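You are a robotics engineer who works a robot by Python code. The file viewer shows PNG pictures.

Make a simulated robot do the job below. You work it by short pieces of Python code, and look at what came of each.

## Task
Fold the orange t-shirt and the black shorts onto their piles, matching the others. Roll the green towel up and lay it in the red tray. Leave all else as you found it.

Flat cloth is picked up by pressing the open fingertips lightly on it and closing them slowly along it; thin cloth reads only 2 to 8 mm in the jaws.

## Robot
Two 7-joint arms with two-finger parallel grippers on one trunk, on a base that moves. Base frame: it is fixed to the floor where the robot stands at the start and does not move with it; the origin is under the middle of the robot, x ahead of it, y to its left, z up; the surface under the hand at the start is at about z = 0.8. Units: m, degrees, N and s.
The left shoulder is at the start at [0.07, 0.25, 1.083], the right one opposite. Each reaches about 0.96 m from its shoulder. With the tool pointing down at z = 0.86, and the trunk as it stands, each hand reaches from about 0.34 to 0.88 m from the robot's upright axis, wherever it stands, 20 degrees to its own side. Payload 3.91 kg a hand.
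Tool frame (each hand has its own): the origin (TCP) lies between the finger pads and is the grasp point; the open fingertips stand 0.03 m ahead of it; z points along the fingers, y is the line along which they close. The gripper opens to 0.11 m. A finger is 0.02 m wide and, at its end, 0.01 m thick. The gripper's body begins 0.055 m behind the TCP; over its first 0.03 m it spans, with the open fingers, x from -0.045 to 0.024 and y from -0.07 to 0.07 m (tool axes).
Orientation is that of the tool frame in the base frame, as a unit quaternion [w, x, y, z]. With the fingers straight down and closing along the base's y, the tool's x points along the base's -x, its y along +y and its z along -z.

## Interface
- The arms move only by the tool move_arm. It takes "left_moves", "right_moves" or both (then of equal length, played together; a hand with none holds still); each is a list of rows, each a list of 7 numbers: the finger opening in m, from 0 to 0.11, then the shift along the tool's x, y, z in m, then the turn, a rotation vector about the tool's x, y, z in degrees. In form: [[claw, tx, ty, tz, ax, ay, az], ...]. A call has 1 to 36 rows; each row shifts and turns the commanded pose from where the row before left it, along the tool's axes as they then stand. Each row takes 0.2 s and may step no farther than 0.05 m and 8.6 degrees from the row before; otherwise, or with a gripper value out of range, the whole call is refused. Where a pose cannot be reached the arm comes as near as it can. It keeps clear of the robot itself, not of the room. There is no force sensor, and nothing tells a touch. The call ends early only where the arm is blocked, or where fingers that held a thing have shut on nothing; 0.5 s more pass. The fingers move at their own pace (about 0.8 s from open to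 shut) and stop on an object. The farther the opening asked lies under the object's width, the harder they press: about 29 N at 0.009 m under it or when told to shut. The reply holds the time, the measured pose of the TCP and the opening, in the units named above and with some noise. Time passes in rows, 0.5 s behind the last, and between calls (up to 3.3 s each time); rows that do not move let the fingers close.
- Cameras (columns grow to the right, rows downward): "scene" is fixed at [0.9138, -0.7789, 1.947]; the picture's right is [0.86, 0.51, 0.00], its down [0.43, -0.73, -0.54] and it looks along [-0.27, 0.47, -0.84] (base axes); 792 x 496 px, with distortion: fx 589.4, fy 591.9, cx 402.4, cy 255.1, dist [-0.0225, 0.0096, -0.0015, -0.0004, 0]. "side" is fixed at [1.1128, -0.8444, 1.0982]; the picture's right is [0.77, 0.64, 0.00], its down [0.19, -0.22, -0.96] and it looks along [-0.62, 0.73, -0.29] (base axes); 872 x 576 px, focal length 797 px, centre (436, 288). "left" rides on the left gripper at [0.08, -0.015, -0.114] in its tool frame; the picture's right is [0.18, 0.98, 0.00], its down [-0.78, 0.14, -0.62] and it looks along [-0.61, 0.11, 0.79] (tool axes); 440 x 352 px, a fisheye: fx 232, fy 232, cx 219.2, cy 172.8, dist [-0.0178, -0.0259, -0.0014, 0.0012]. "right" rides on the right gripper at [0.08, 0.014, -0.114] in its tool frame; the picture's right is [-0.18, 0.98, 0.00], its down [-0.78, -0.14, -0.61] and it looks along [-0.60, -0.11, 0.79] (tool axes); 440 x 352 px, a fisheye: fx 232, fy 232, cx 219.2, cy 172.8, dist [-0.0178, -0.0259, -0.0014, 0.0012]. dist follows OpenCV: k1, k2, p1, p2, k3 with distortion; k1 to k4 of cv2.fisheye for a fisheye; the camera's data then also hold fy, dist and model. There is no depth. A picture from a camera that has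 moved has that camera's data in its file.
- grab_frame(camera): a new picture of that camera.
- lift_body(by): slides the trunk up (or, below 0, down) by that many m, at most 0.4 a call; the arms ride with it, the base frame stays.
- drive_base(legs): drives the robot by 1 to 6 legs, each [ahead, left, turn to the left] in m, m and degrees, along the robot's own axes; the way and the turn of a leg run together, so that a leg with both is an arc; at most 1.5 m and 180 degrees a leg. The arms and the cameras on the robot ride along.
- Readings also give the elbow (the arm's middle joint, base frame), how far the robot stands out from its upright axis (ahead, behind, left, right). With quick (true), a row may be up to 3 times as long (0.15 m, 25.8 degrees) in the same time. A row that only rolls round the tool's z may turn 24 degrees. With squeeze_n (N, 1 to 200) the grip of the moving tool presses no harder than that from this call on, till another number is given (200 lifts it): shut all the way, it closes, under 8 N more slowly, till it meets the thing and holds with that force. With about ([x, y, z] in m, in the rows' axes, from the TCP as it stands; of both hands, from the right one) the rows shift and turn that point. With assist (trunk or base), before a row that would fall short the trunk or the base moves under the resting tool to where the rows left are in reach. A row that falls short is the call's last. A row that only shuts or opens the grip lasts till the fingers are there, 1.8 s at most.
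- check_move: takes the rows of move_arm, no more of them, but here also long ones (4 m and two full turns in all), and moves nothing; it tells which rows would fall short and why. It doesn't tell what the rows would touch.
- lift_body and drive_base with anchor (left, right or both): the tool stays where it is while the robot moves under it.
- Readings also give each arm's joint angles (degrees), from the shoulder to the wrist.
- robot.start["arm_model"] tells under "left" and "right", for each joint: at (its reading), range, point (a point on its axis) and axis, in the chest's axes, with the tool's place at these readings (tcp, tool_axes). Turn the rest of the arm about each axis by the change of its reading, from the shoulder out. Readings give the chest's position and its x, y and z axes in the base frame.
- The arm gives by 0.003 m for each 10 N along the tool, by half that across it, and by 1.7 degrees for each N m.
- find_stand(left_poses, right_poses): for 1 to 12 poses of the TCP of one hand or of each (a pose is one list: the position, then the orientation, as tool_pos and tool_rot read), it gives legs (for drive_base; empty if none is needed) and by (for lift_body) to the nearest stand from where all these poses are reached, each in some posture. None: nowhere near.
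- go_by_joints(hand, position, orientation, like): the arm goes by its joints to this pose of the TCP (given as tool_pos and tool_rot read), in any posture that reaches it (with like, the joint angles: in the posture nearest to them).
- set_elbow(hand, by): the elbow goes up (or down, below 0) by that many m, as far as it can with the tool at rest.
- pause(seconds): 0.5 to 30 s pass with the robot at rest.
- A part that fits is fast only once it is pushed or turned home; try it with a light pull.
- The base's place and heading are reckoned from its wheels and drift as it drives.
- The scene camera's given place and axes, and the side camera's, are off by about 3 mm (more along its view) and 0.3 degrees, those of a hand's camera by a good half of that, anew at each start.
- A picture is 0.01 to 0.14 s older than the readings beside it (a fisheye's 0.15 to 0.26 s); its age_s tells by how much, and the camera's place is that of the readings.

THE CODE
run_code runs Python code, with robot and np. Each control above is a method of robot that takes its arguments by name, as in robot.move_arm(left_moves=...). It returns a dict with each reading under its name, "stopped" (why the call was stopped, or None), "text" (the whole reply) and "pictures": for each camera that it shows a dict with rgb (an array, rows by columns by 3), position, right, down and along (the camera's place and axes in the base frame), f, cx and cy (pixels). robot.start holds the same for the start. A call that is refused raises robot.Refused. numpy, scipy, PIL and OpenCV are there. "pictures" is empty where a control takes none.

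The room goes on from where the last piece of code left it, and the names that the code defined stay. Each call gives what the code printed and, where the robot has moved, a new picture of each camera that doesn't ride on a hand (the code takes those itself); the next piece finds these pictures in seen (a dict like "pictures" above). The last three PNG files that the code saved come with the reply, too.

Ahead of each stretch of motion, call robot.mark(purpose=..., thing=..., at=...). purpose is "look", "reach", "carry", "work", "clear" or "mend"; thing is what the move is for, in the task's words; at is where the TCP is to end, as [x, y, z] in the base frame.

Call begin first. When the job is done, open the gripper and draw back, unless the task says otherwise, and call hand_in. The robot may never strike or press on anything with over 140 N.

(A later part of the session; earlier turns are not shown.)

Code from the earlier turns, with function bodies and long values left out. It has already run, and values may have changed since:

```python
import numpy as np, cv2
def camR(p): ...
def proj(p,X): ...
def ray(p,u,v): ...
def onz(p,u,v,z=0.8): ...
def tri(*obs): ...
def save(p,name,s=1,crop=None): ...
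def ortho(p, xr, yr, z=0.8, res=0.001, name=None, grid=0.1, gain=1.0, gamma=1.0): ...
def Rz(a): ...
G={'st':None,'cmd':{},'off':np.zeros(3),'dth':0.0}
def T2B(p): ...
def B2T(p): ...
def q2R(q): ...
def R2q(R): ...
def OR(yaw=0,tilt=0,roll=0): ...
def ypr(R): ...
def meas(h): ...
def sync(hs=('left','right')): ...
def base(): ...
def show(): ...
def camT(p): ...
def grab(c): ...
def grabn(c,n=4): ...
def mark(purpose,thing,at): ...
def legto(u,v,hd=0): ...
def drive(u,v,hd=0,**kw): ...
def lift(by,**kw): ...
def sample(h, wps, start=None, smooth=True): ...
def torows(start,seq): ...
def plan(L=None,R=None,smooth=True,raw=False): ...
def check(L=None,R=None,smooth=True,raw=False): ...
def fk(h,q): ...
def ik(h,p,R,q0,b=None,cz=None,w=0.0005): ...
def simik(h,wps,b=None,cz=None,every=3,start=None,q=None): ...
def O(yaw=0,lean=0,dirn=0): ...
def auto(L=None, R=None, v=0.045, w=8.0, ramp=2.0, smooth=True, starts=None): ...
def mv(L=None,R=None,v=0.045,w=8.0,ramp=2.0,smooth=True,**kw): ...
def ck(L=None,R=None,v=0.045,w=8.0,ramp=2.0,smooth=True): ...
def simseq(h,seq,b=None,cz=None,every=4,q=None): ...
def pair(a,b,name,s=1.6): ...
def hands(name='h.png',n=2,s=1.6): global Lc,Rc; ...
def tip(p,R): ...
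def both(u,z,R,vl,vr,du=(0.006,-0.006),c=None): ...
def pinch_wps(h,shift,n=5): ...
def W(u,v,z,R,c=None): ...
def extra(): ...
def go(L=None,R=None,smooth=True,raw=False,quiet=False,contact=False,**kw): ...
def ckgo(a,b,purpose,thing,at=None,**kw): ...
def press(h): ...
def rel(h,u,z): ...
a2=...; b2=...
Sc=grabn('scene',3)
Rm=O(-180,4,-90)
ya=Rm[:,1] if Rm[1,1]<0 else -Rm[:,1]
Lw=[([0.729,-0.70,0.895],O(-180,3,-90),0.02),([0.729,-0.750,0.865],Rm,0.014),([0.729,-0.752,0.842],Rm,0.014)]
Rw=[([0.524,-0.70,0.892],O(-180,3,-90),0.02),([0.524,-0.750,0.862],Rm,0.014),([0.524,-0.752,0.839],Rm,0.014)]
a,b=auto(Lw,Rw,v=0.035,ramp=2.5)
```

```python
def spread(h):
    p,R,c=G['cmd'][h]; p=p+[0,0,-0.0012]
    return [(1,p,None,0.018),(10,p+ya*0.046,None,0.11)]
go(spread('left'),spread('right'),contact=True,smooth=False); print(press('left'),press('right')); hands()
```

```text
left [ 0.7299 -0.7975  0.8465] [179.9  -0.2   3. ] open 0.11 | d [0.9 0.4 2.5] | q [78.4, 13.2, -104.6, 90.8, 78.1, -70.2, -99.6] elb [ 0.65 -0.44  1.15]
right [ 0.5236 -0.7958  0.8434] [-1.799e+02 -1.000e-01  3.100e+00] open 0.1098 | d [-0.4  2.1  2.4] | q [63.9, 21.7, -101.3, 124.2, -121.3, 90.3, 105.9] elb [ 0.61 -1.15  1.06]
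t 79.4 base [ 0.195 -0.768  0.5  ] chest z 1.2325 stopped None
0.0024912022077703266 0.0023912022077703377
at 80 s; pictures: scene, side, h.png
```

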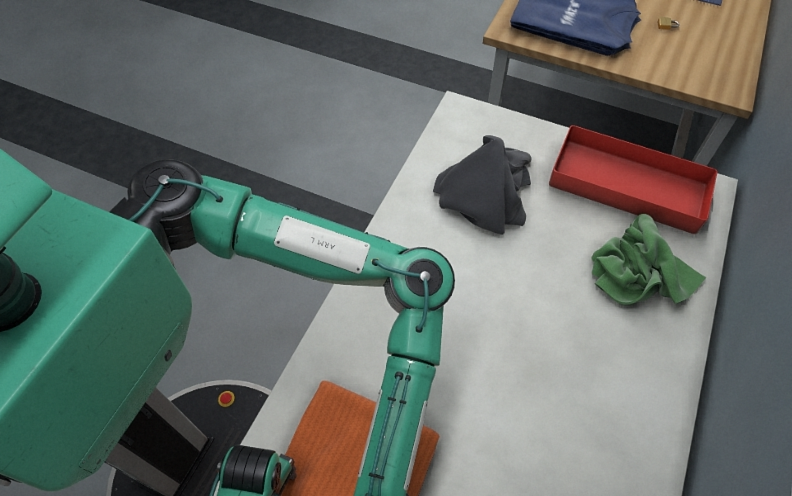

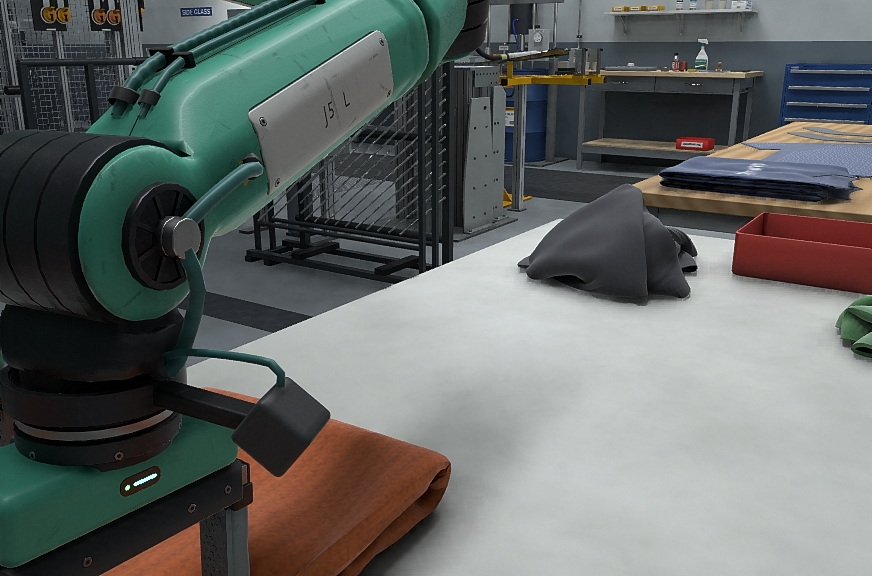

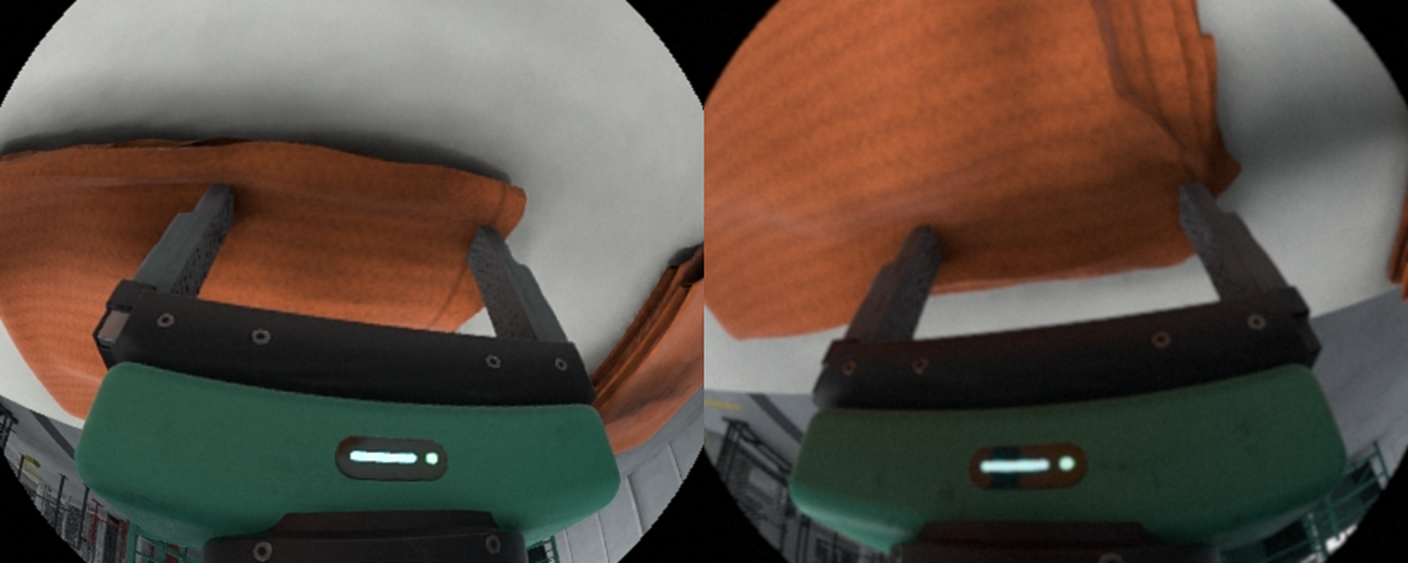

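```python
Rm=O(-180,6,-90)
Lw=[([0.729,-0.797,0.885],O(-180,4,-90),0.11),([0.73,-0.68,0.915],Rm,0.08),([0.731,-0.572,0.89],Rm,0.056)]
Rw=[([0.524,-0.797,0.882],O(-180,4,-90),0.11),([0.523,-0.68,0.912],Rm,0.08),([0.523,-0.569,0.887],Rm,0.056)]
a,b=auto(Lw,Rw,v=0.04)
if ckgo(a,b,'reach','orange t-shirt',at=[0.731,-0.57,0.84]):
    hands()
    a_=ortho(Lc,(0.42,0.85),(-0.97,-0.42),z=0.822,res=0.0008,grid=0.05); b_=ortho(Rc,(0.42,0.85),(-0.97,-0.42),z=0.819,res=0.0008,grid=0.05)
    save(np.hstack([a_,b_]),'a.png')
```

```text
left [ 0.7309 -0.5707  0.8909] [1.799e+02 1.000e-01 5.900e+00] open 0.0556 | d [-0.1  1.3  0.9] | q [82.7, 45.4, -103.9, 107.4, 81.6, -68.3, -116.9] elb [ 0.55 -0.24  1.19]
right [ 0.5234 -0.5668  0.8863] [-1.799e+02 -1.000e-01  6.100e+00] open 0.0559 | d [ 0.4  2.2 -0.7] | q [66.5, -13.0, -96.1, 94.1, -111.2, 96.9, 108.5] elb [ 0.62 -0.91  1.08]
t 82.2 base [ 0.195 -0.768  0.5  ] chest z 1.2328 stopped None
at 82 s; pictures: scene, side, h.png, a.png
```

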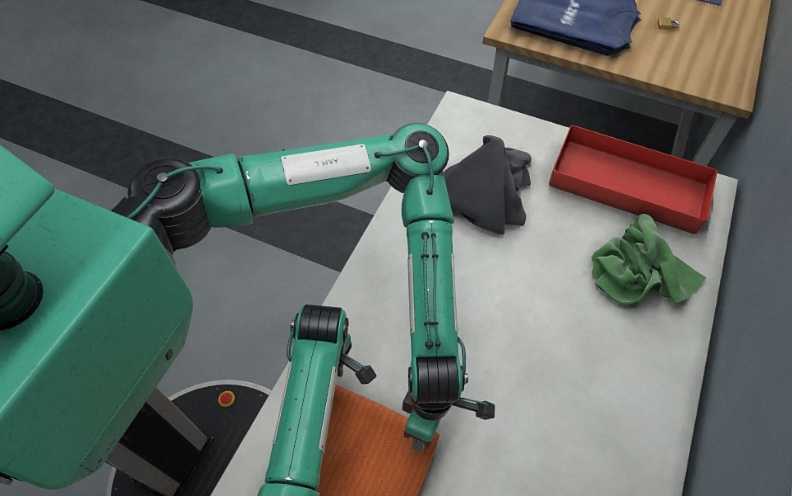

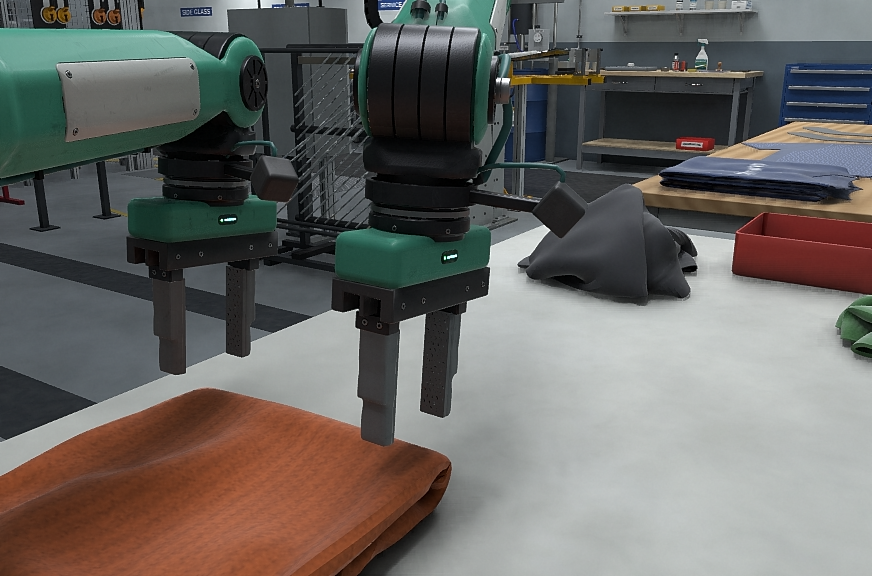

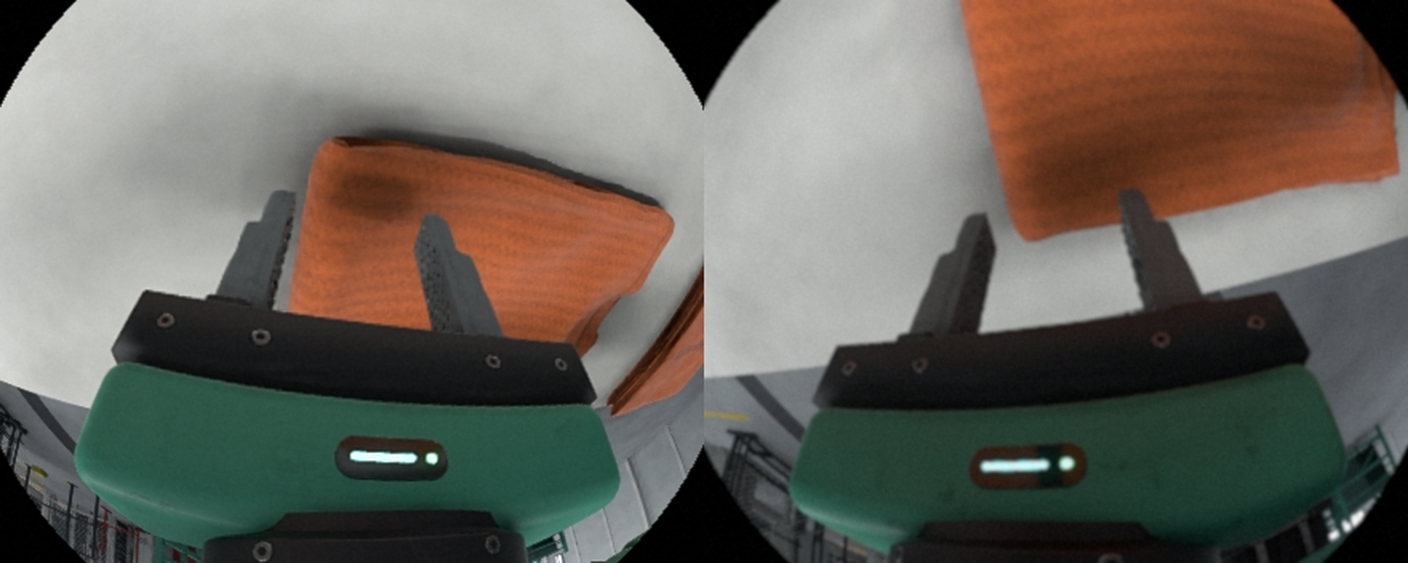

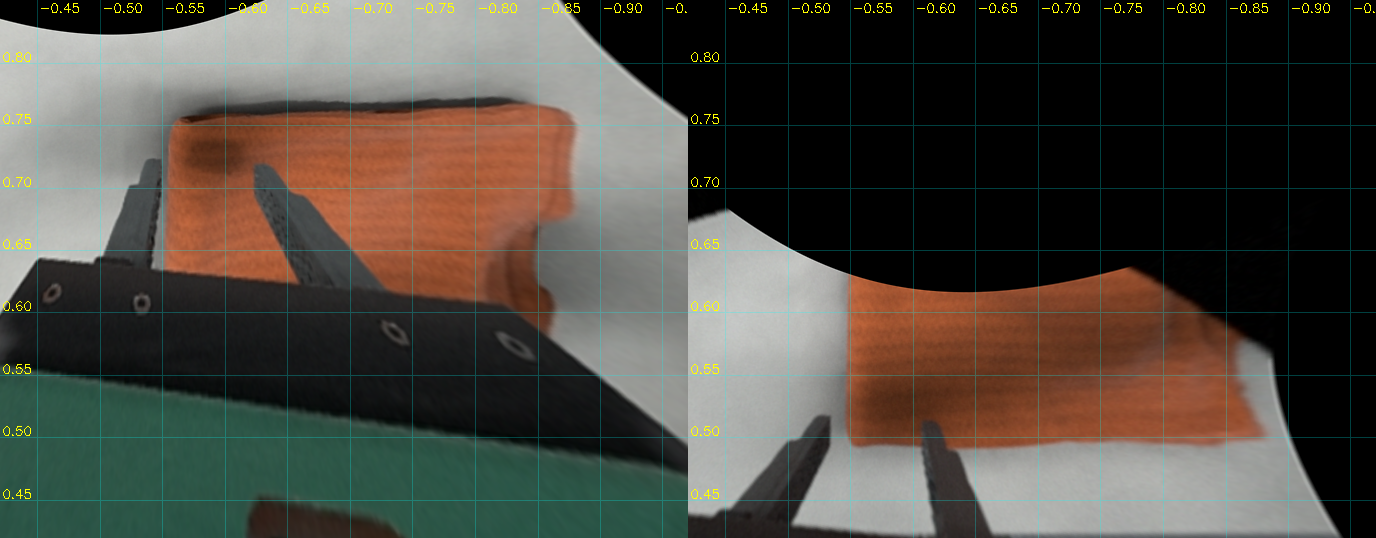

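```python
ok=go([(3,[0.731,-0.573,0.848]),(2,[0.731,-0.573,0.8365])],[(3,[0.52,-0.568,0.845]),(2,[0.52,-0.568,0.8335])],contact=True)
print(press('left'),press('right')); hands()
```

```text
left [ 0.7316 -0.5724  0.8392] [ 1.799e+02 -1.000e-01  6.000e+00] open 0.0558 | d [0.6 0.6 2.7] | q [78.5, 43.5, -106.2, 103.6, 78.1, -63.5, -117.4] elb [ 0.56 -0.25  1.17]
right [ 0.5196 -0.5662  0.8353] [-1.799e+02 -1.000e-01  6.200e+00] open 0.0559 | d [-0.4  1.8  1.8] | q [63.0, -13.1, -100.5, 90.5, -114.8, 92.6, 107.0] elb [ 0.61 -0.91  1.06]
t 83.6 base [ 0.195 -0.768  0.5  ] chest z 1.2333 stopped None
0.0026999999999999247 0.0018000000000000238
at 84 s; pictures: scene, side, h.png
```

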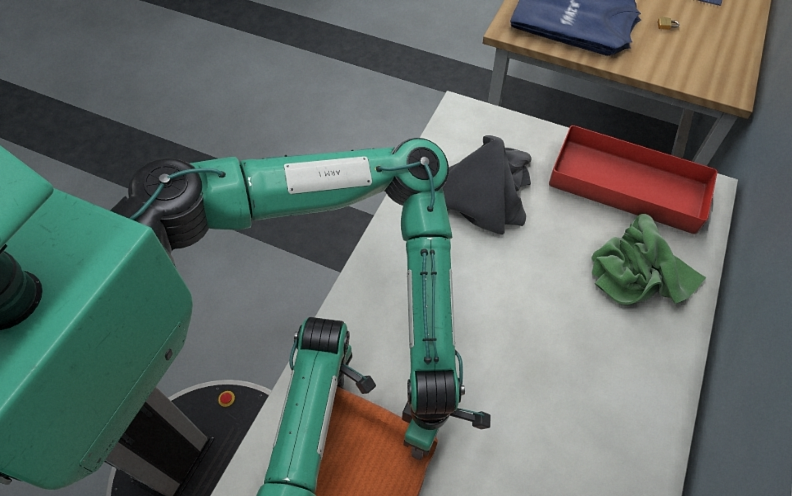

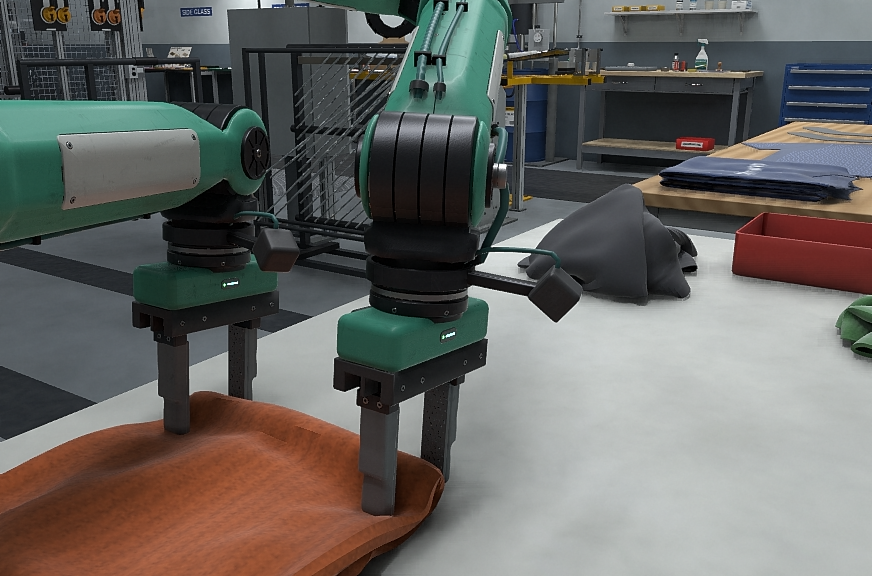

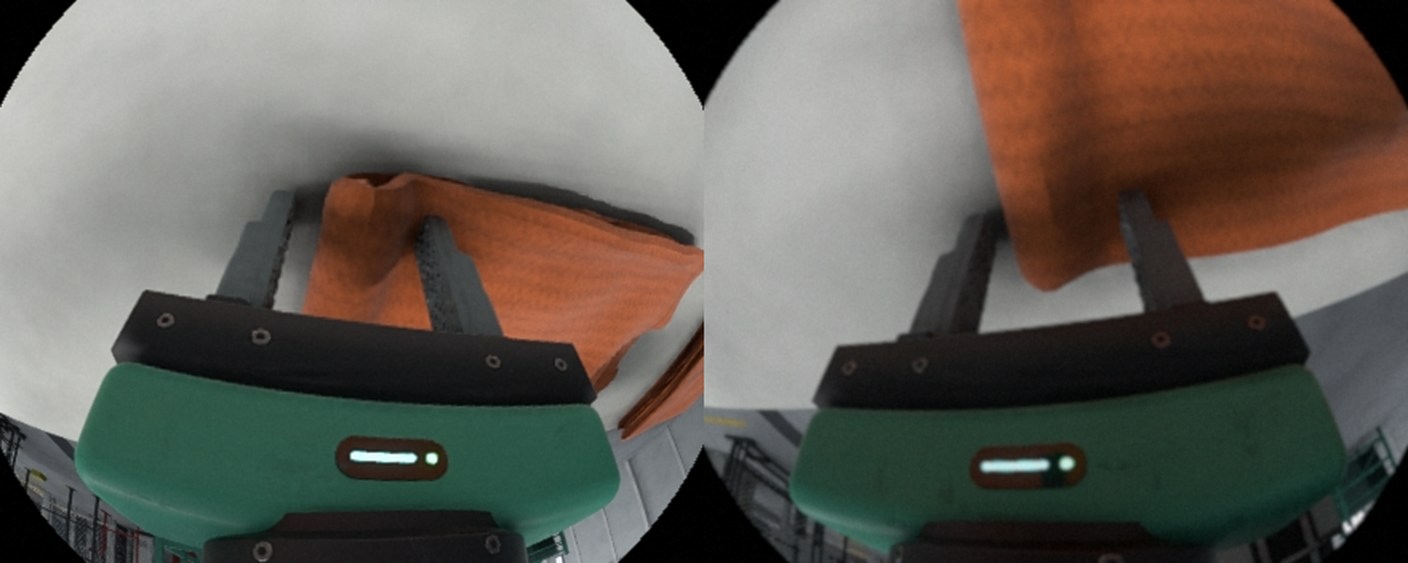

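```python
mark('carry','orange t-shirt',[0.731,-0.60,0.93])
go(pinch_wps('left',[0,-0.022,0.002],6),pinch_wps('right',[0,-0.022,0.001],6),contact=True,smooth=False)
go([(4,[0.731,-0.61,0.92],O(-180,3,-90))],[(4,[0.52,-0.605,0.917],O(-180,3,-90))])
hands()
```

```text
left [ 0.7319 -0.5937  0.8412] [-1.797e+02 -1.000e-01  6.000e+00] open 0.0092 | d [0.9 1.3 2.7] | q [78.4, 41.0, -105.6, 103.3, 77.7, -64.3, -114.8] elb [ 0.57 -0.27  1.17]
right [ 0.5206 -0.5869  0.839 ] [179.8  -0.3   5.6] open 0.0083 | d [0.6 3.1 4.5] | q [63.5, -10.0, -100.4, 94.7, -115.1, 92.7, 108.3] elb [ 0.61 -0.93  1.06]
t 85.4 base [ 0.195 -0.768  0.5  ] chest z 1.233 stopped None
left [ 0.7311 -0.6089  0.9208] [-179.8    0.3    3. ] open 0.0092 | d [0.1 1.1 0.8] | q [86.3, 40.0, -103.5, 108.0, 83.3, -73.1, -111.1] elb [ 0.58 -0.27  1.21]
right [ 0.52   -0.6037  0.9168] [179.8   0.    2.8] open 0.0078 | d [-0.   1.3 -0.2] | q [68.5, -6.9, -93.3, 104.4, -110.2, 97.2, 111.7] elb [ 0.63 -0.95  1.09]
t 86.5 base [ 0.195 -0.768  0.5  ] chest z 1.2312 stopped None
at 87 s; pictures: scene, side, h.png
```

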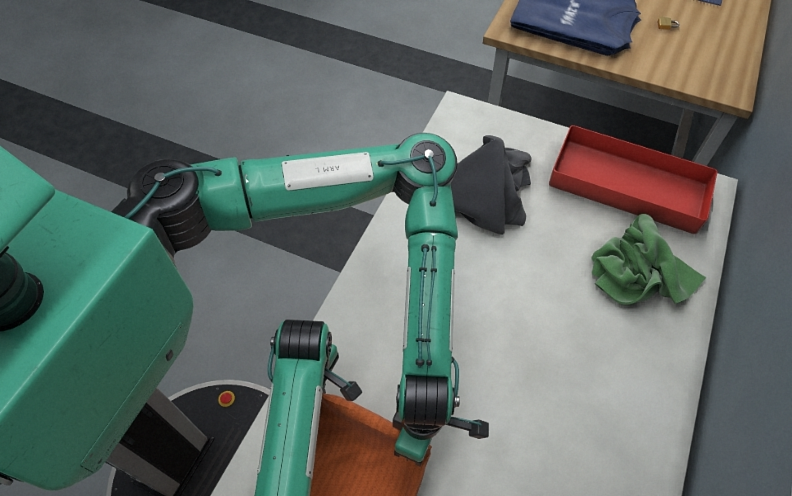

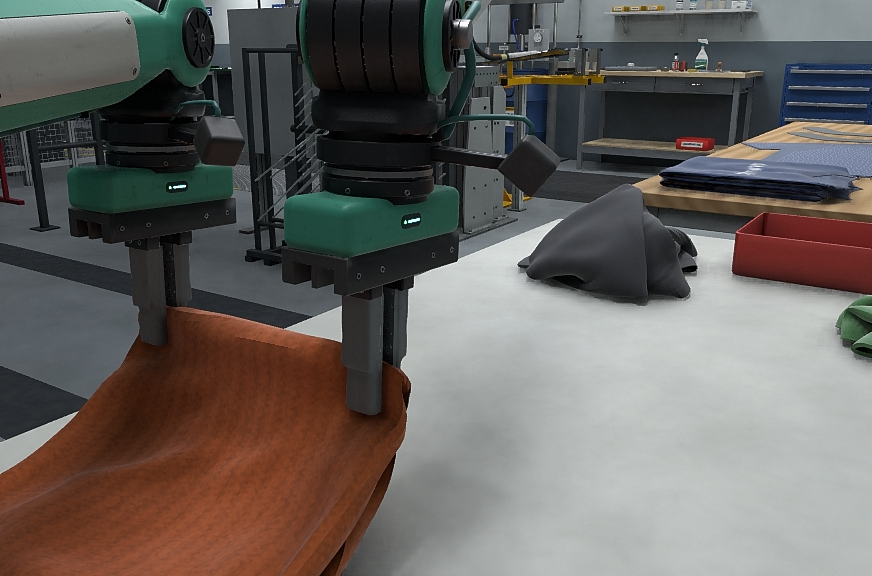

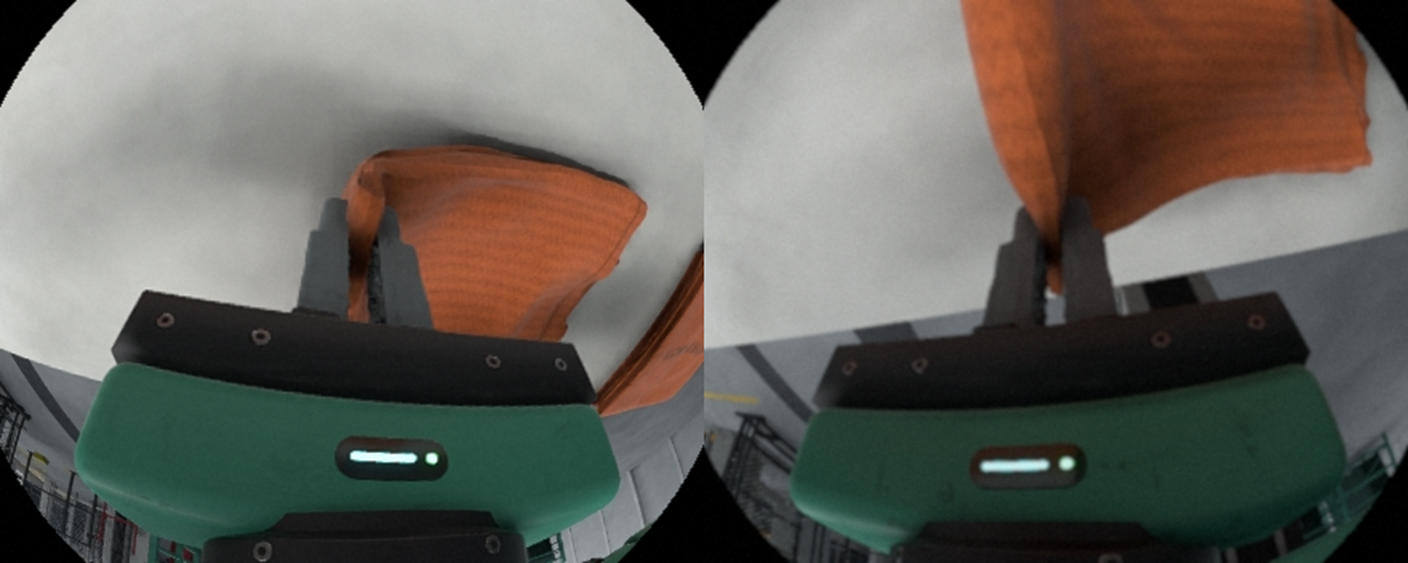

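```python
Rm=O(-180,3,-90)
a=sample('left',[(4,[0.731,-0.592,0.851],Rm,0.0),(1,[0.731,-0.59,0.851],Rm,0.03),(1,[0.731,-0.588,0.852],Rm,0.036),(2,[0.731,-0.586,0.915],Rm,0.045)])
b=sample('right',[(4,[0.52,-0.587,0.848],Rm,0.0),(1,[0.52,-0.585,0.848],Rm,0.03),(1,[0.52,-0.583,0.849],Rm,0.036),(2,[0.52,-0.581,0.912],Rm,0.045)])
for s in (a,b):
    for i in range(4): s[i]=(s[i][0],s[i][1],0.0)
a2,b2=auto([([0.72,-0.47,0.93],O(-135),0.05),([0.63,-0.42,0.93],O(-90),0.056),([0.545,-0.48,0.92],O(-45),0.056),([0.528,-0.572,0.895],O(0,6,-90),0.056)],
           [([0.54,-0.70,0.93],O(-135),0.05),([0.63,-0.745,0.93],O(-90),0.056),([0.715,-0.68,0.92],O(-45),0.056),([0.724,-0.572,0.892],O(0,6,-90),0.056)],starts={'left':a[-1],'right':b[-1]},w=8.4,ramp=1)
simseq('left',a+a2,every=6); simseq('right',b+b2,every=6)
r=check(a+a2,b+b2,raw=True)
```

```text
left 6 [ 0.73 -0.59  0.85] q [  80.   40. -107.  103.   78.  -67. -114.] err 0.000 0.0 elb [ 0.57 -0.27  1.17]
left 12 [ 0.73 -0.5   0.93] q [  87.   53. -104.  110.   83.  -74.  -93.] err 0.000 0.0 elb [ 0.51 -0.21  1.21]
left 18 [ 0.66 -0.43  0.93] q [  86.   68. -105.  120.   80.  -75.  -49.] err 0.000 0.0 elb [ 0.42 -0.15  1.22]
left 24 [ 0.55 -0.47  0.92] q [  81.   72. -105.  137.   71.  -77.   14.] err 0.000 0.0 elb [ 0.4  -0.14  1.21]
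left 30 [ 0.53 -0.56  0.9 ] q [  72.   59. -102.  140.   64.  -75.   78.] err 0.000 0.0 elb [ 0.47 -0.18  1.16]
left 31 [ 0.53 -0.57  0.9 ] q [  71.   57. -101.  139.   63.  -75.   85.] err 0.000 0.0 elb [ 0.48 -0.19  1.15]
right 6 [ 0.52 -0.58  0.85] q [  64.   -9.  -99.   96. -115.   91.  108.] err 0.000 0.0 elb [ 0.61 -0.93  1.06]
right 12 [ 0.53 -0.67  0.93] q [  72.    3.  -95.  114. -108.   93.   82.] err 0.000 0.0 elb [ 0.64 -1.02  1.11]
right 18 [ 0.6  -0.74  0.93] q [  79.   16.  -97.  115. -104.   85.   22.] err 0.000 0.0 elb [ 0.65 -1.11  1.16]
right 24 [ 0.71 -0.7   0.92] q [ 82.   9. -98.  93. -99.  81. -41.] err 0.000 0.0 elb [ 0.66 -1.06  1.17]
right 30 [ 0.72 -0.59  0.9 ] q [  80.  -10. -101.   69.  -96.   83.  -93.] err 0.000 0.0 elb [ 0.65 -0.92  1.16]
right 31 [ 0.72 -0.57  0.89] q [  80.  -13. -102.   66.  -96.   83.  -99.] err 0.000 0.0 elb [ 0.64 -0.91  1.16]
left rows 31 max step 0.044 turn 8.1
right rows 31 max step 0.044 turn 8.1
every row is in reach
at 87 s; pictures: scene, side
```

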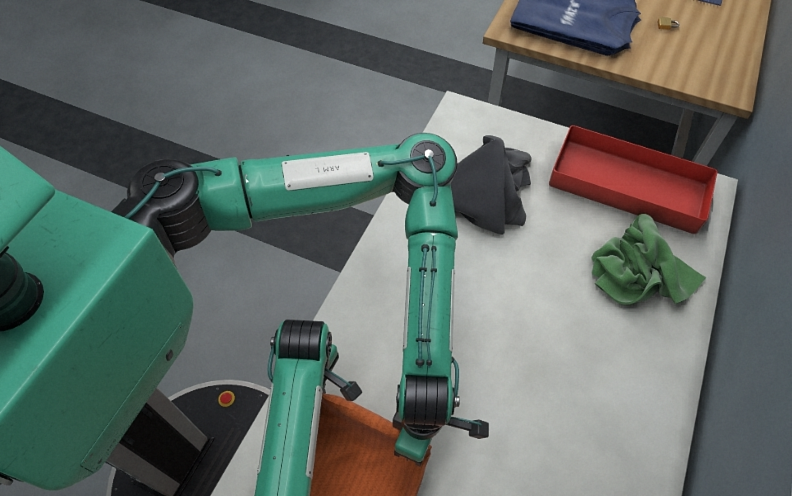

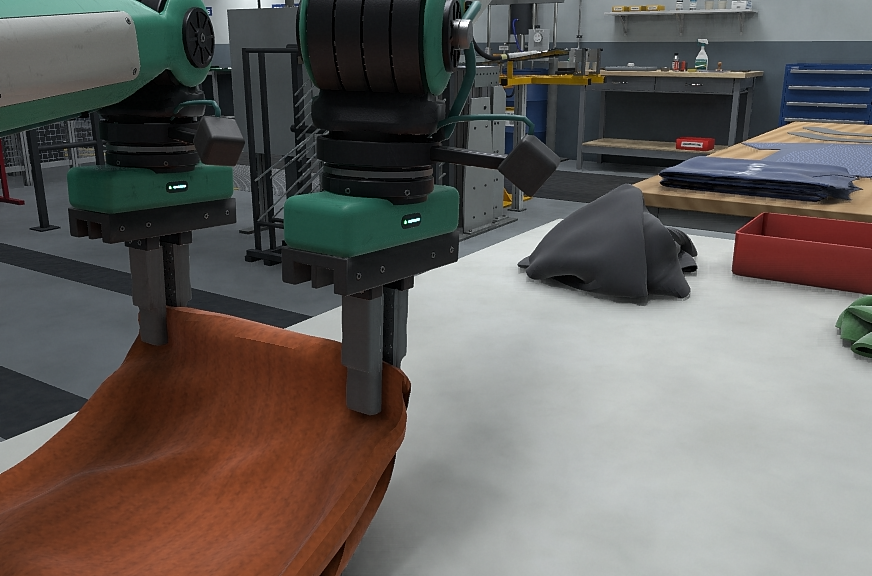

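```python
a=sample('left',[(4,[0.731,-0.576,0.851],Rm,0.0),(1,[0.731,-0.574,0.851],Rm,0.03),(1,[0.731,-0.572,0.852],Rm,0.036),(2,[0.731,-0.57,0.915],Rm,0.045)])
b=sample('right',[(4,[0.52,-0.571,0.848],Rm,0.0),(1,[0.52,-0.569,0.848],Rm,0.03),(1,[0.52,-0.567,0.849],Rm,0.036),(2,[0.52,-0.565,0.912],Rm,0.045)])
a2,b2=auto([([0.72,-0.455,0.93],O(-135),0.05),([0.63,-0.405,0.93],O(-90),0.056),([0.545,-0.465,0.92],O(-45),0.056),([0.528,-0.562,0.90],O(0,6,-90),0.056)],
           [([0.54,-0.685,0.93],O(-135),0.05),([0.63,-0.73,0.93],O(-90),0.056),([0.715,-0.665,0.92],O(-45),0.056),([0.724,-0.562,0.897],O(0,6,-90),0.056)],starts={'left':a[-1],'right':b[-1]},w=8.4,ramp=1)
if ckgo(a+a2,b+b2,'mend','orange t-shirt'):
    hands()
    a_=ortho(Lc,(0.42,0.85),(-0.97,-0.42),z=0.825,res=0.0008,grid=0.05); b_=ortho(Rc,(0.42,0.85),(-0.97,-0.42),z=0.82,res=0.0008,grid=0.05)
    save(np.hstack([a_,b_]),'a.png')
```

```text
left [ 0.5279 -0.5617  0.9004] [ 0.  0. -6.] open 0.0571 | d [-0.1  0.3  0.4] | q [72.2, 58.9, -102.0, 140.8, 63.1, -74.6, 84.8] elb [ 0.47 -0.18  1.16]
right [ 0.7241 -0.56    0.8964] [-0.1 -0.1 -6. ] open 0.0568 | d [ 0.1  2.  -0.6] | q [80.6, -14.5, -101.6, 64.5, -95.5, 83.7, -99.0] elb [ 0.64 -0.9   1.17]
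t 93.7 base [ 0.195 -0.768  0.5  ] chest z 1.2337 stopped None
at 94 s; pictures: scene, side, h.png, a.png
```

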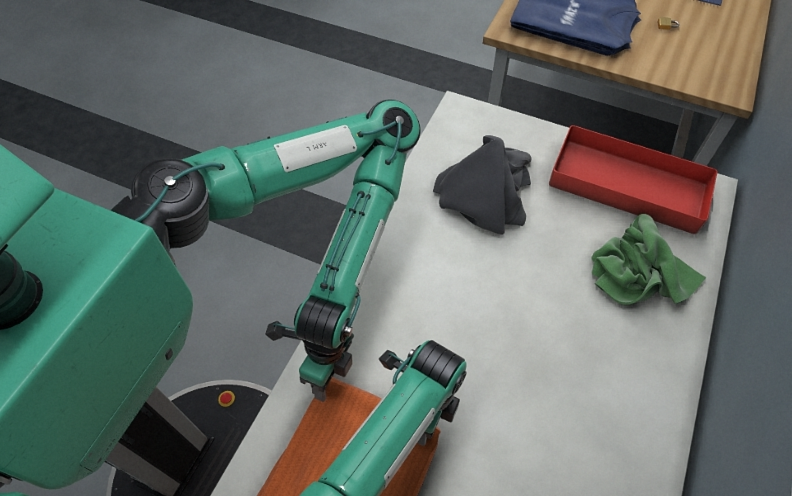

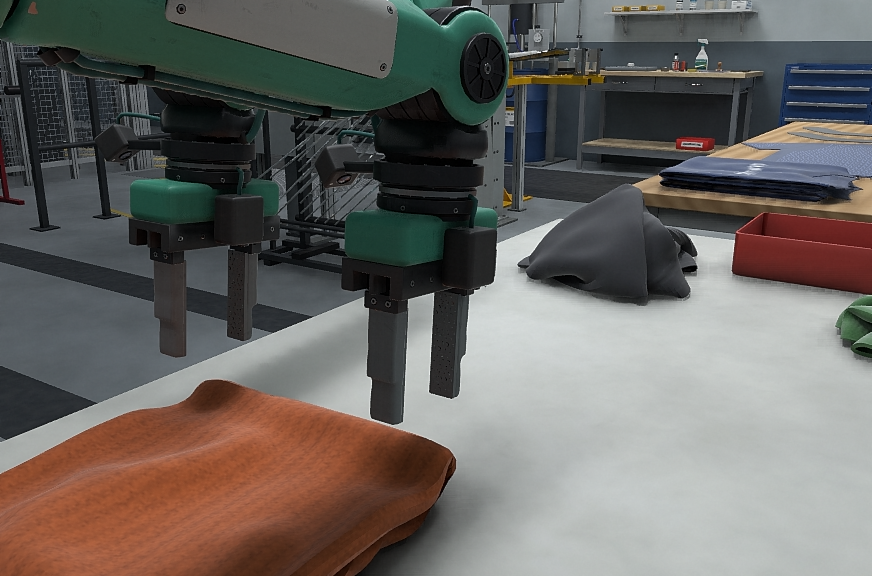

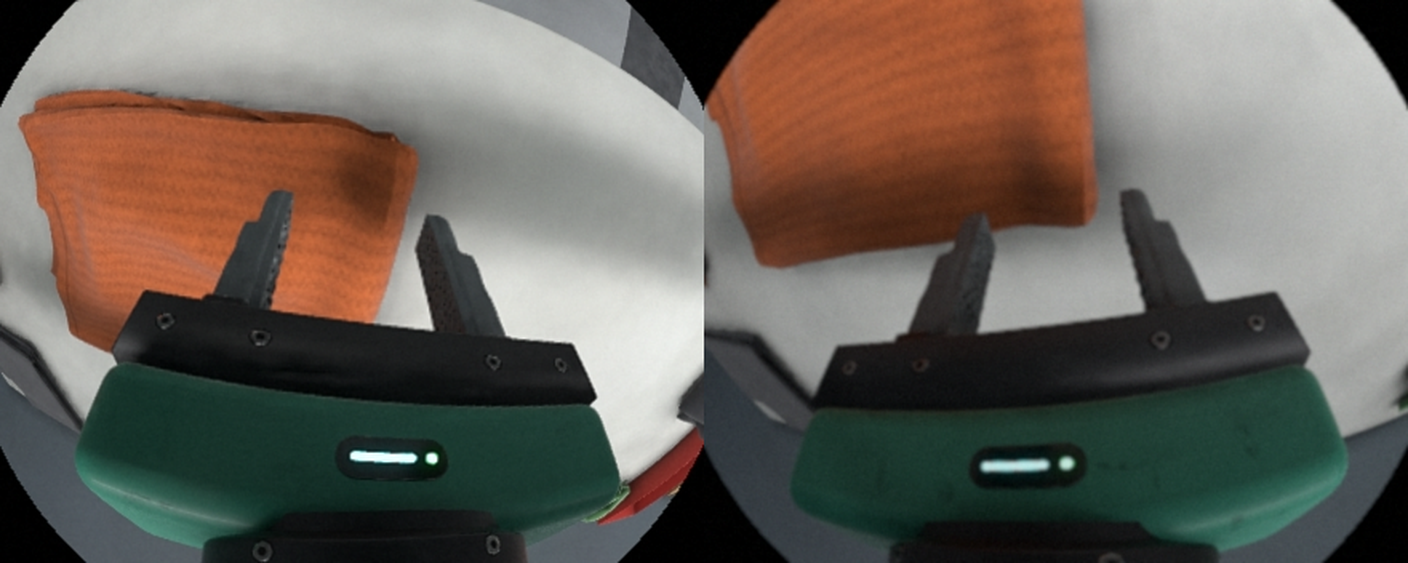

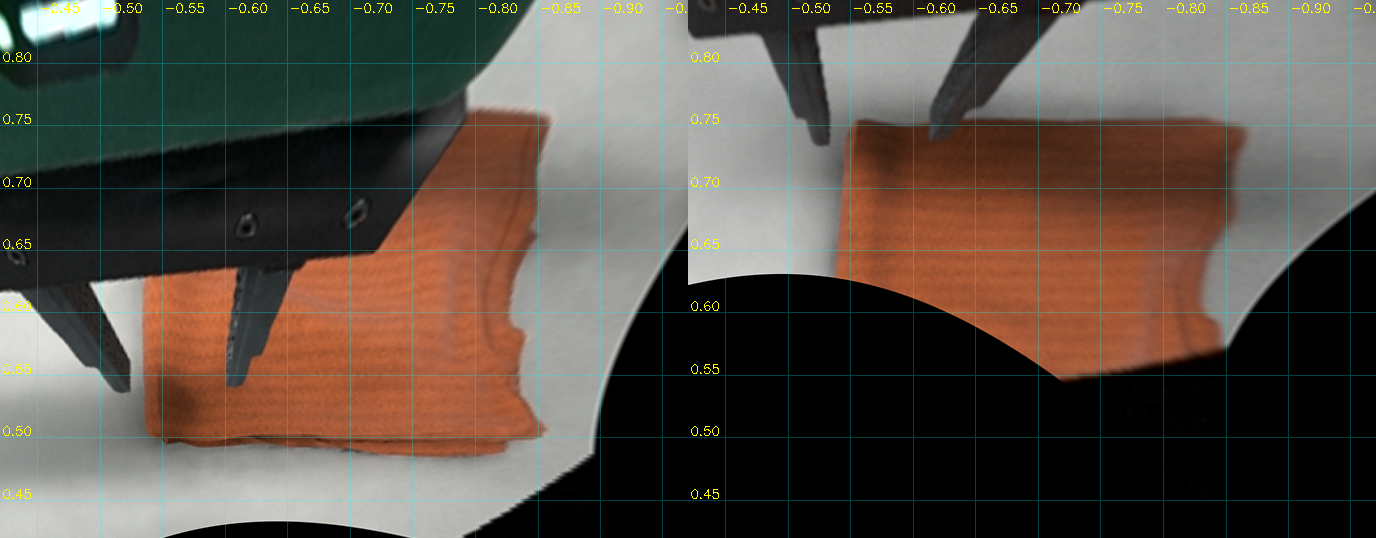

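```python
mark('reach','orange t-shirt',[0.526,-0.554,0.838])
ok=go([(3,[0.526,-0.554,0.848]),(2,[0.526,-0.554,0.835])],[(3,[0.725,-0.5665,0.845]),(2,[0.725,-0.5665,0.831])],contact=True)
print(press('left'),press('right'))
if ok and 0.0015<press('left')<0.007 and 0.0012<press('right')<0.007:
    mark('carry','orange t-shirt',[0.53,-0.60,0.92])
    go(pinch_wps('left',[0,-0.022,0.002],6),pinch_wps('right',[0,-0.022,0.002],6),contact=True,smooth=False)
hands()
```

```text
left [ 0.5262 -0.5532  0.8365] [-0.1  0.1 -6.2] open 0.0571 | d [0.2 0.8 1.5] | q [66.3, 58.4, -106.8, 135.1, 54.3, -68.4, 83.3] elb [ 0.47 -0.19  1.14]
right [ 0.725  -0.5646  0.8337] [-0.2 -0.1 -6.3] open 0.0571 | d [0.  1.9 2.7] | q [75.4, -15.7, -105.3, 59.5, -98.1, 79.5, -101.2] elb [ 0.63 -0.89  1.13]
t 95.2 base [ 0.195 -0.768  0.5  ] chest z 1.2335 stopped None
0.0015000000000000568 0.0027000000000000357
left [ 0.5264 -0.5743  0.8392] [-0.2  0.2 -6.2] open 0.0078 | d [0.4 1.7 2.2] | q [65.8, 54.7, -105.8, 135.2, 53.9, -70.4, 86.5] elb [ 0.49 -0.2   1.13]
right [ 0.7242 -0.585   0.8363] [ 0.2 -0.1 -6.2] open 0.0099 | d [-0.8  3.5  3.3] | q [76.3, -12.3, -105.4, 64.5, -98.3, 79.2, -99.9] elb [ 0.64 -0.91  1.14]
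t 97.3 base [ 0.195 -0.768  0.5  ] chest z 1.2333 stopped None
at 97 s; pictures: scene, side, h.png
```

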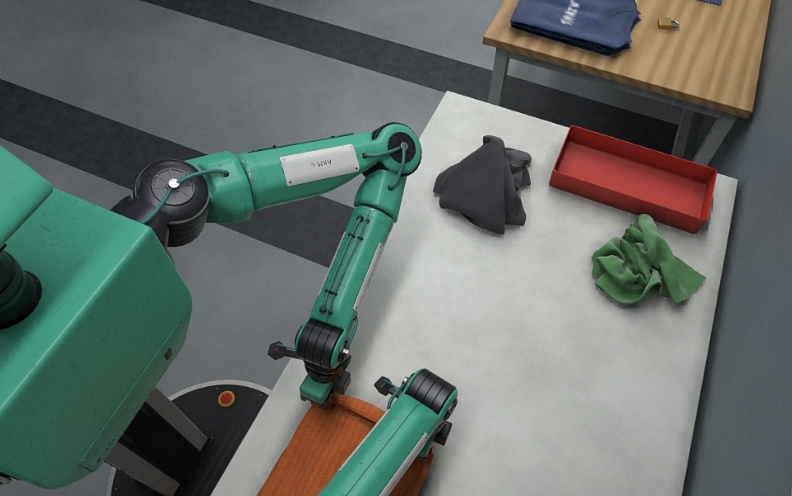

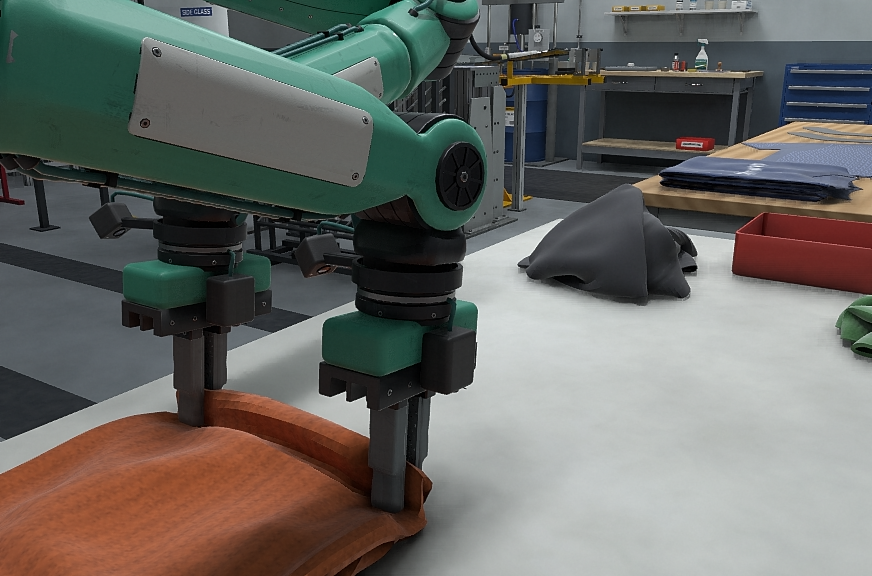

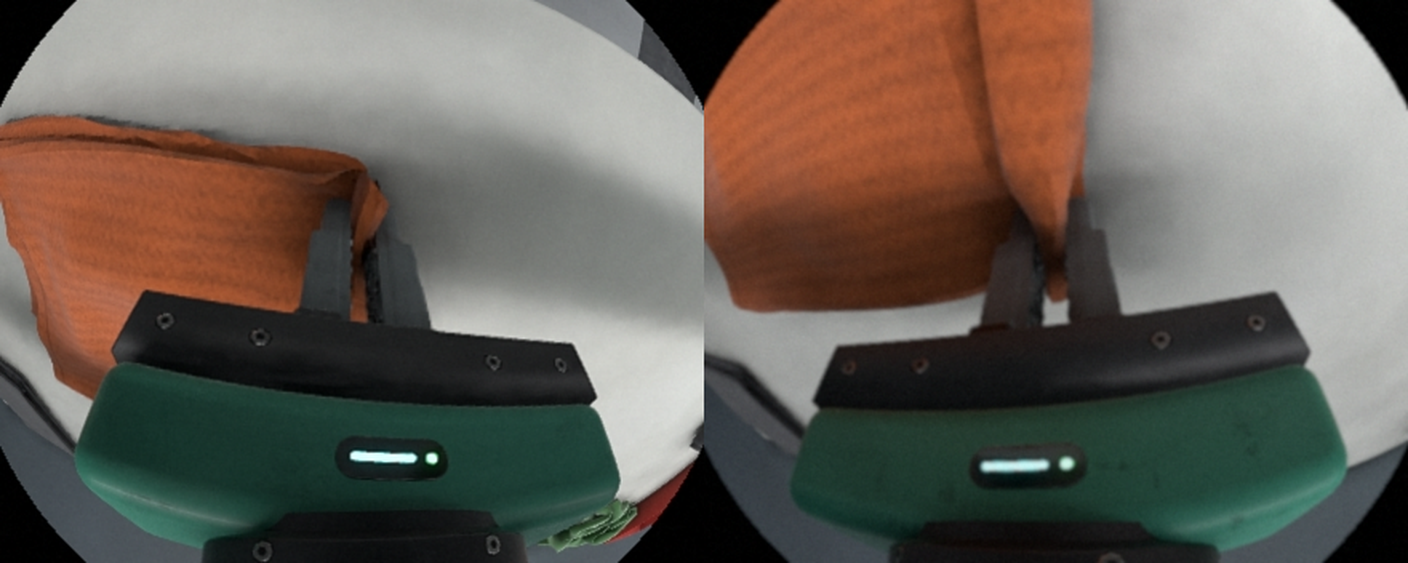

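```python
pl=G['cmd']['left'][0]+0.03*G['cmd']['left'][1][:,2]; pr=G['cmd']['right'][0]+0.03*G['cmd']['right'][1][:,2]
HS=np.linalg.norm((pr-pl)[:2])/2; PH0=np.degrees(np.arctan2(*(pr-pl)[1::-1])); print(pl,pr,HS,PH0)
def pairW(c,ph,lean,hs=None,yaw=None,claw=None,dz=(0.002,-0.002)):
    # c: middle of the fingertips; ph: heading from left hand to right hand; lean toward ph+90
    hs=HS if hs is None else hs
    d=np.array([np.cos(np.radians(ph)),np.sin(np.radians(ph)),0]); R=O(ph if yaw is None else yaw,lean,ph+90); c=np.array(c,float)
    return (tip(c-hs*d+[0,0,dz[0]],R),R,claw),(tip(c+hs*d+[0,0,dz[1]],R),R,claw)
def split(w): return [x[0] for x in w],[x[1] for x in w]
w=[pairW([0.64,-0.625,0.92],PH0,-5,yaw=0),pairW([0.66,-0.70,1.04],PH0,-3,yaw=0),pairW([0.69,-0.76,1.125],-15,0),pairW([0.79,-0.78,1.16],-52,12),pairW([0.92,-0.78,1.16],-90,30)]
a,b=auto(*split(w),v=0.035,w=6)
ql=simseq('left',a); qr=simseq('right',b)
for bu,cz in ((0.08,1.29),(0.03,1.29),(0.0,1.29)):
    print(bu,cz); bb=np.array([bu,-1.18,0])
    for i,(h,q) in enumerate((('left',ql),('right',qr))):
        for u,z,ln in ((0.83,1.19,32),(0.7,1.08,38),(0.56,0.95,42),(0.44,0.865,45),(0.40,0.89,40)):
            p,Rm,_=pairW([u,-1.18,z],-90,ln)[i]; q,e,an,el=ik(h,p,Rm,q,b=bb,cz=cz); print(' ',h,u,q.round(0),round(e,4),el.round(2))
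```

```text
[ 0.526      -0.57913585  0.80716434] [ 0.725      -0.59163585  0.80316434] 0.09969610072615677 -3.5942589104717326
left 4 [ 0.54 -0.61  0.94] q [ 77.  49. -98. 139.  71. -80.  91.] err 0.000 0.0 elb [ 0.53 -0.23  1.17]
left 8 [ 0.56 -0.68  1.05] q [ 89.  35. -87. 135.  91. -89. 100.] err 0.000 0.0 elb [ 0.6  -0.3   1.23]
left 12 [ 0.59 -0.73  1.15] q [ 98.  24. -80. 123. 104. -97.  86.] err 0.000 0.0 elb [ 0.63 -0.37  1.29]
left 16 [ 0.66 -0.72  1.18] q [ 100.   23.  -80.  113.  100. -104.   55.] err 0.000 0.0 elb [ 0.63 -0.37  1.31]
left 20 [ 0.75 -0.7   1.19] q [ 101.   24.  -82.  103.   89. -104.   21.] err 0.000 0.0 elb [ 0.62 -0.37  1.31]
left 24 [ 0.84 -0.69  1.19] q [101.  25. -86.  95.  77. -93. -10.] err 0.000 0.0 elb [ 0.62 -0.36  1.31]
left 27 [ 0.91 -0.68  1.19] q [100.  25. -87.  88.  72. -84. -27.] err 0.000 0.0 elb [ 0.62 -0.36  1.3 ]
right 4 [ 0.74 -0.62  0.94] q [  85.   -4. -100.   75.  -93.   85.  -99.] err 0.000 0.0 elb [ 0.66 -0.96  1.19]
right 8 [ 0.76 -0.69  1.05] q [  93.    7.  -93.   85.  -87.   91. -101.] err 0.000 0.0 elb [ 0.66 -1.04  1.26]
right 12 [ 0.78 -0.78  1.15] q [100.  18. -88.  89. -81.  96. -95.] err 0.000 0.0 elb [ 0.64 -1.12  1.3 ]
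right 16 [ 0.82 -0.84  1.18] q [101.  27. -86.  89. -82.  92. -81.] err 0.000 0.0 elb [ 0.62 -1.17  1.31]
right 20 [ 0.85 -0.87  1.19] q [102.  30. -87.  89. -87.  87. -63.] err 0.000 0.0 elb [ 0.61 -1.2   1.31]
right 24 [ 0.89 -0.88  1.19] q [102.  31. -89.  91. -98.  82. -41.] err 0.000 0.0 elb [ 0.61 -1.2   1.31]
right 27 [ 0.9  -0.88  1.18] q [ 102.   30.  -91.   90. -106.   81.  -28.] err 0.000 0.0 elb [ 0.61 -1.19  1.31]
0.08 1.29
  left 0.83 [ 97.  26. -88.  86.  69. -80. -28.] 0.0 [ 0.51 -0.77  1.34]
  left 0.7 [ 88.  35. -93. 116.  49. -82.  -5.] 0.0 [ 0.49 -0.72  1.28]
  left 0.56 [  71.   34. -106.  132.   20.  -92.   14.] 0.0 [ 0.47 -0.72  1.18]
  left 0.44 [  56.   29. -120.  135.   -4. -104.   25.] 0.0 [ 0.44 -0.75  1.08]
  left 0.4 [  55.   28. -118.  141.    1. -110.   25.] 0.0 [ 0.44 -0.76  1.07]
  right 0.83 [ 100.   27.  -92.   87. -109.   77.  -27.] 0.0 [ 0.51 -1.59  1.35]
  right 0.7 [  90.   35.  -97.  116. -131.   80.   -3.] 0.0 [ 0.49 -1.64  1.29]
  right 0.56 [  74.   34. -109.  132. -160.   91.   17.] 0.0 [ 0.47 -1.64  1.19]
  right 0.44 [  81.    6. -145.  134. -162.  100.   61.] 0.0028 [ 0.54 -1.46  1.22]
  right 0.4 [  81.    6. -143.  141. -160.  102.   62.] 0.0 [ 0.54 -1.46  1.22]
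0.03 1.29
  left 0.83 [ 97.  22. -88.  74.  69. -77. -35.] 0.0 [ 0.47 -0.8   1.34]
  left 0.7 [ 88.  33. -92. 107.  50. -78. -10.] 0.0 [ 0.44 -0.73  1.28]
  left 0.56 [  72.   35. -102.  126.   23.  -86.    9.] 0.0 [ 0.42 -0.72  1.18]
  left 0.44 [  58.   32. -115.  131.   -0.  -97.   21.] 0.0 [ 0.39 -0.73  1.1 ]
  left 0.4 [  58.   31. -113.  138.    5. -102.   20.] 0.0 [ 0.39 -0.74  1.1 ]
  right 0.83 [  99.   22.  -92.   75. -108.   74.  -35.] 0.0 [ 0.47 -1.56  1.35]
  right 0.7 [  90.   33.  -96.  107. -129.   76.   -9.] 0.0 [ 0.44 -1.63  1.29]
  right 0.56 [  74.   35. -106.  125. -157.   85.   12.] 0.0 [ 0.42 -1.64  1.2 ]
  right 0.44 [  86.    8. -145.  130. -162.   91.   58.] 0.0016 [ 0.49 -1.48  1.25]
  right 0.4 [  88.    9. -143.  137. -159.   92.   59.] 0.0 [ 0.49 -1.48  1.26]
0.0 1.29
  left 0.83 [ 97.  19. -88.  66.  70. -75. -40.] 0.0 [ 0.45 -0.82  1.34]
  left 0.7 [ 87.  31. -92. 102.  50. -76. -14.] 0.0 [ 0.42 -0.74  1.27]
  left 0.56 [  72.   35. -101.  121.   24.  -83.    6.] 0.0 [ 0.39 -0.72  1.19]
  left 0.44 [  59.   33. -112.  128.    2.  -93.   18.] 0.0 [ 0.36 -0.73  1.11]
  left 0.4 [  59.   33. -110.  135.    8.  -98.   18.] 0.0 [ 0.36 -0.73  1.11]
  right 0.83 [  98.   19.  -92.   67. -107.   73.  -39.] 0.0 [ 0.45 -1.54  1.35]
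  right 0.7 [  90.   31.  -95.  102. -129.   74.  -12.] 0.0 [ 0.42 -1.62  1.29]
  right 0.56 [  75.   35. -104.  121. -155.   81.    9.] 0.0 [ 0.39 -1.64  1.2 ]
  right 0.44 [  89.   10. -145.  127. -162.   86.   56.] 0.0009 [ 0.46 -1.49  1.27]
  right 0.4 [  91.   10. -143.  135. -158.   87.   57.] 0.0 [ 0.46 -1.49  1.28]
at 97 s; pictures: none, as the robot has not moved
```

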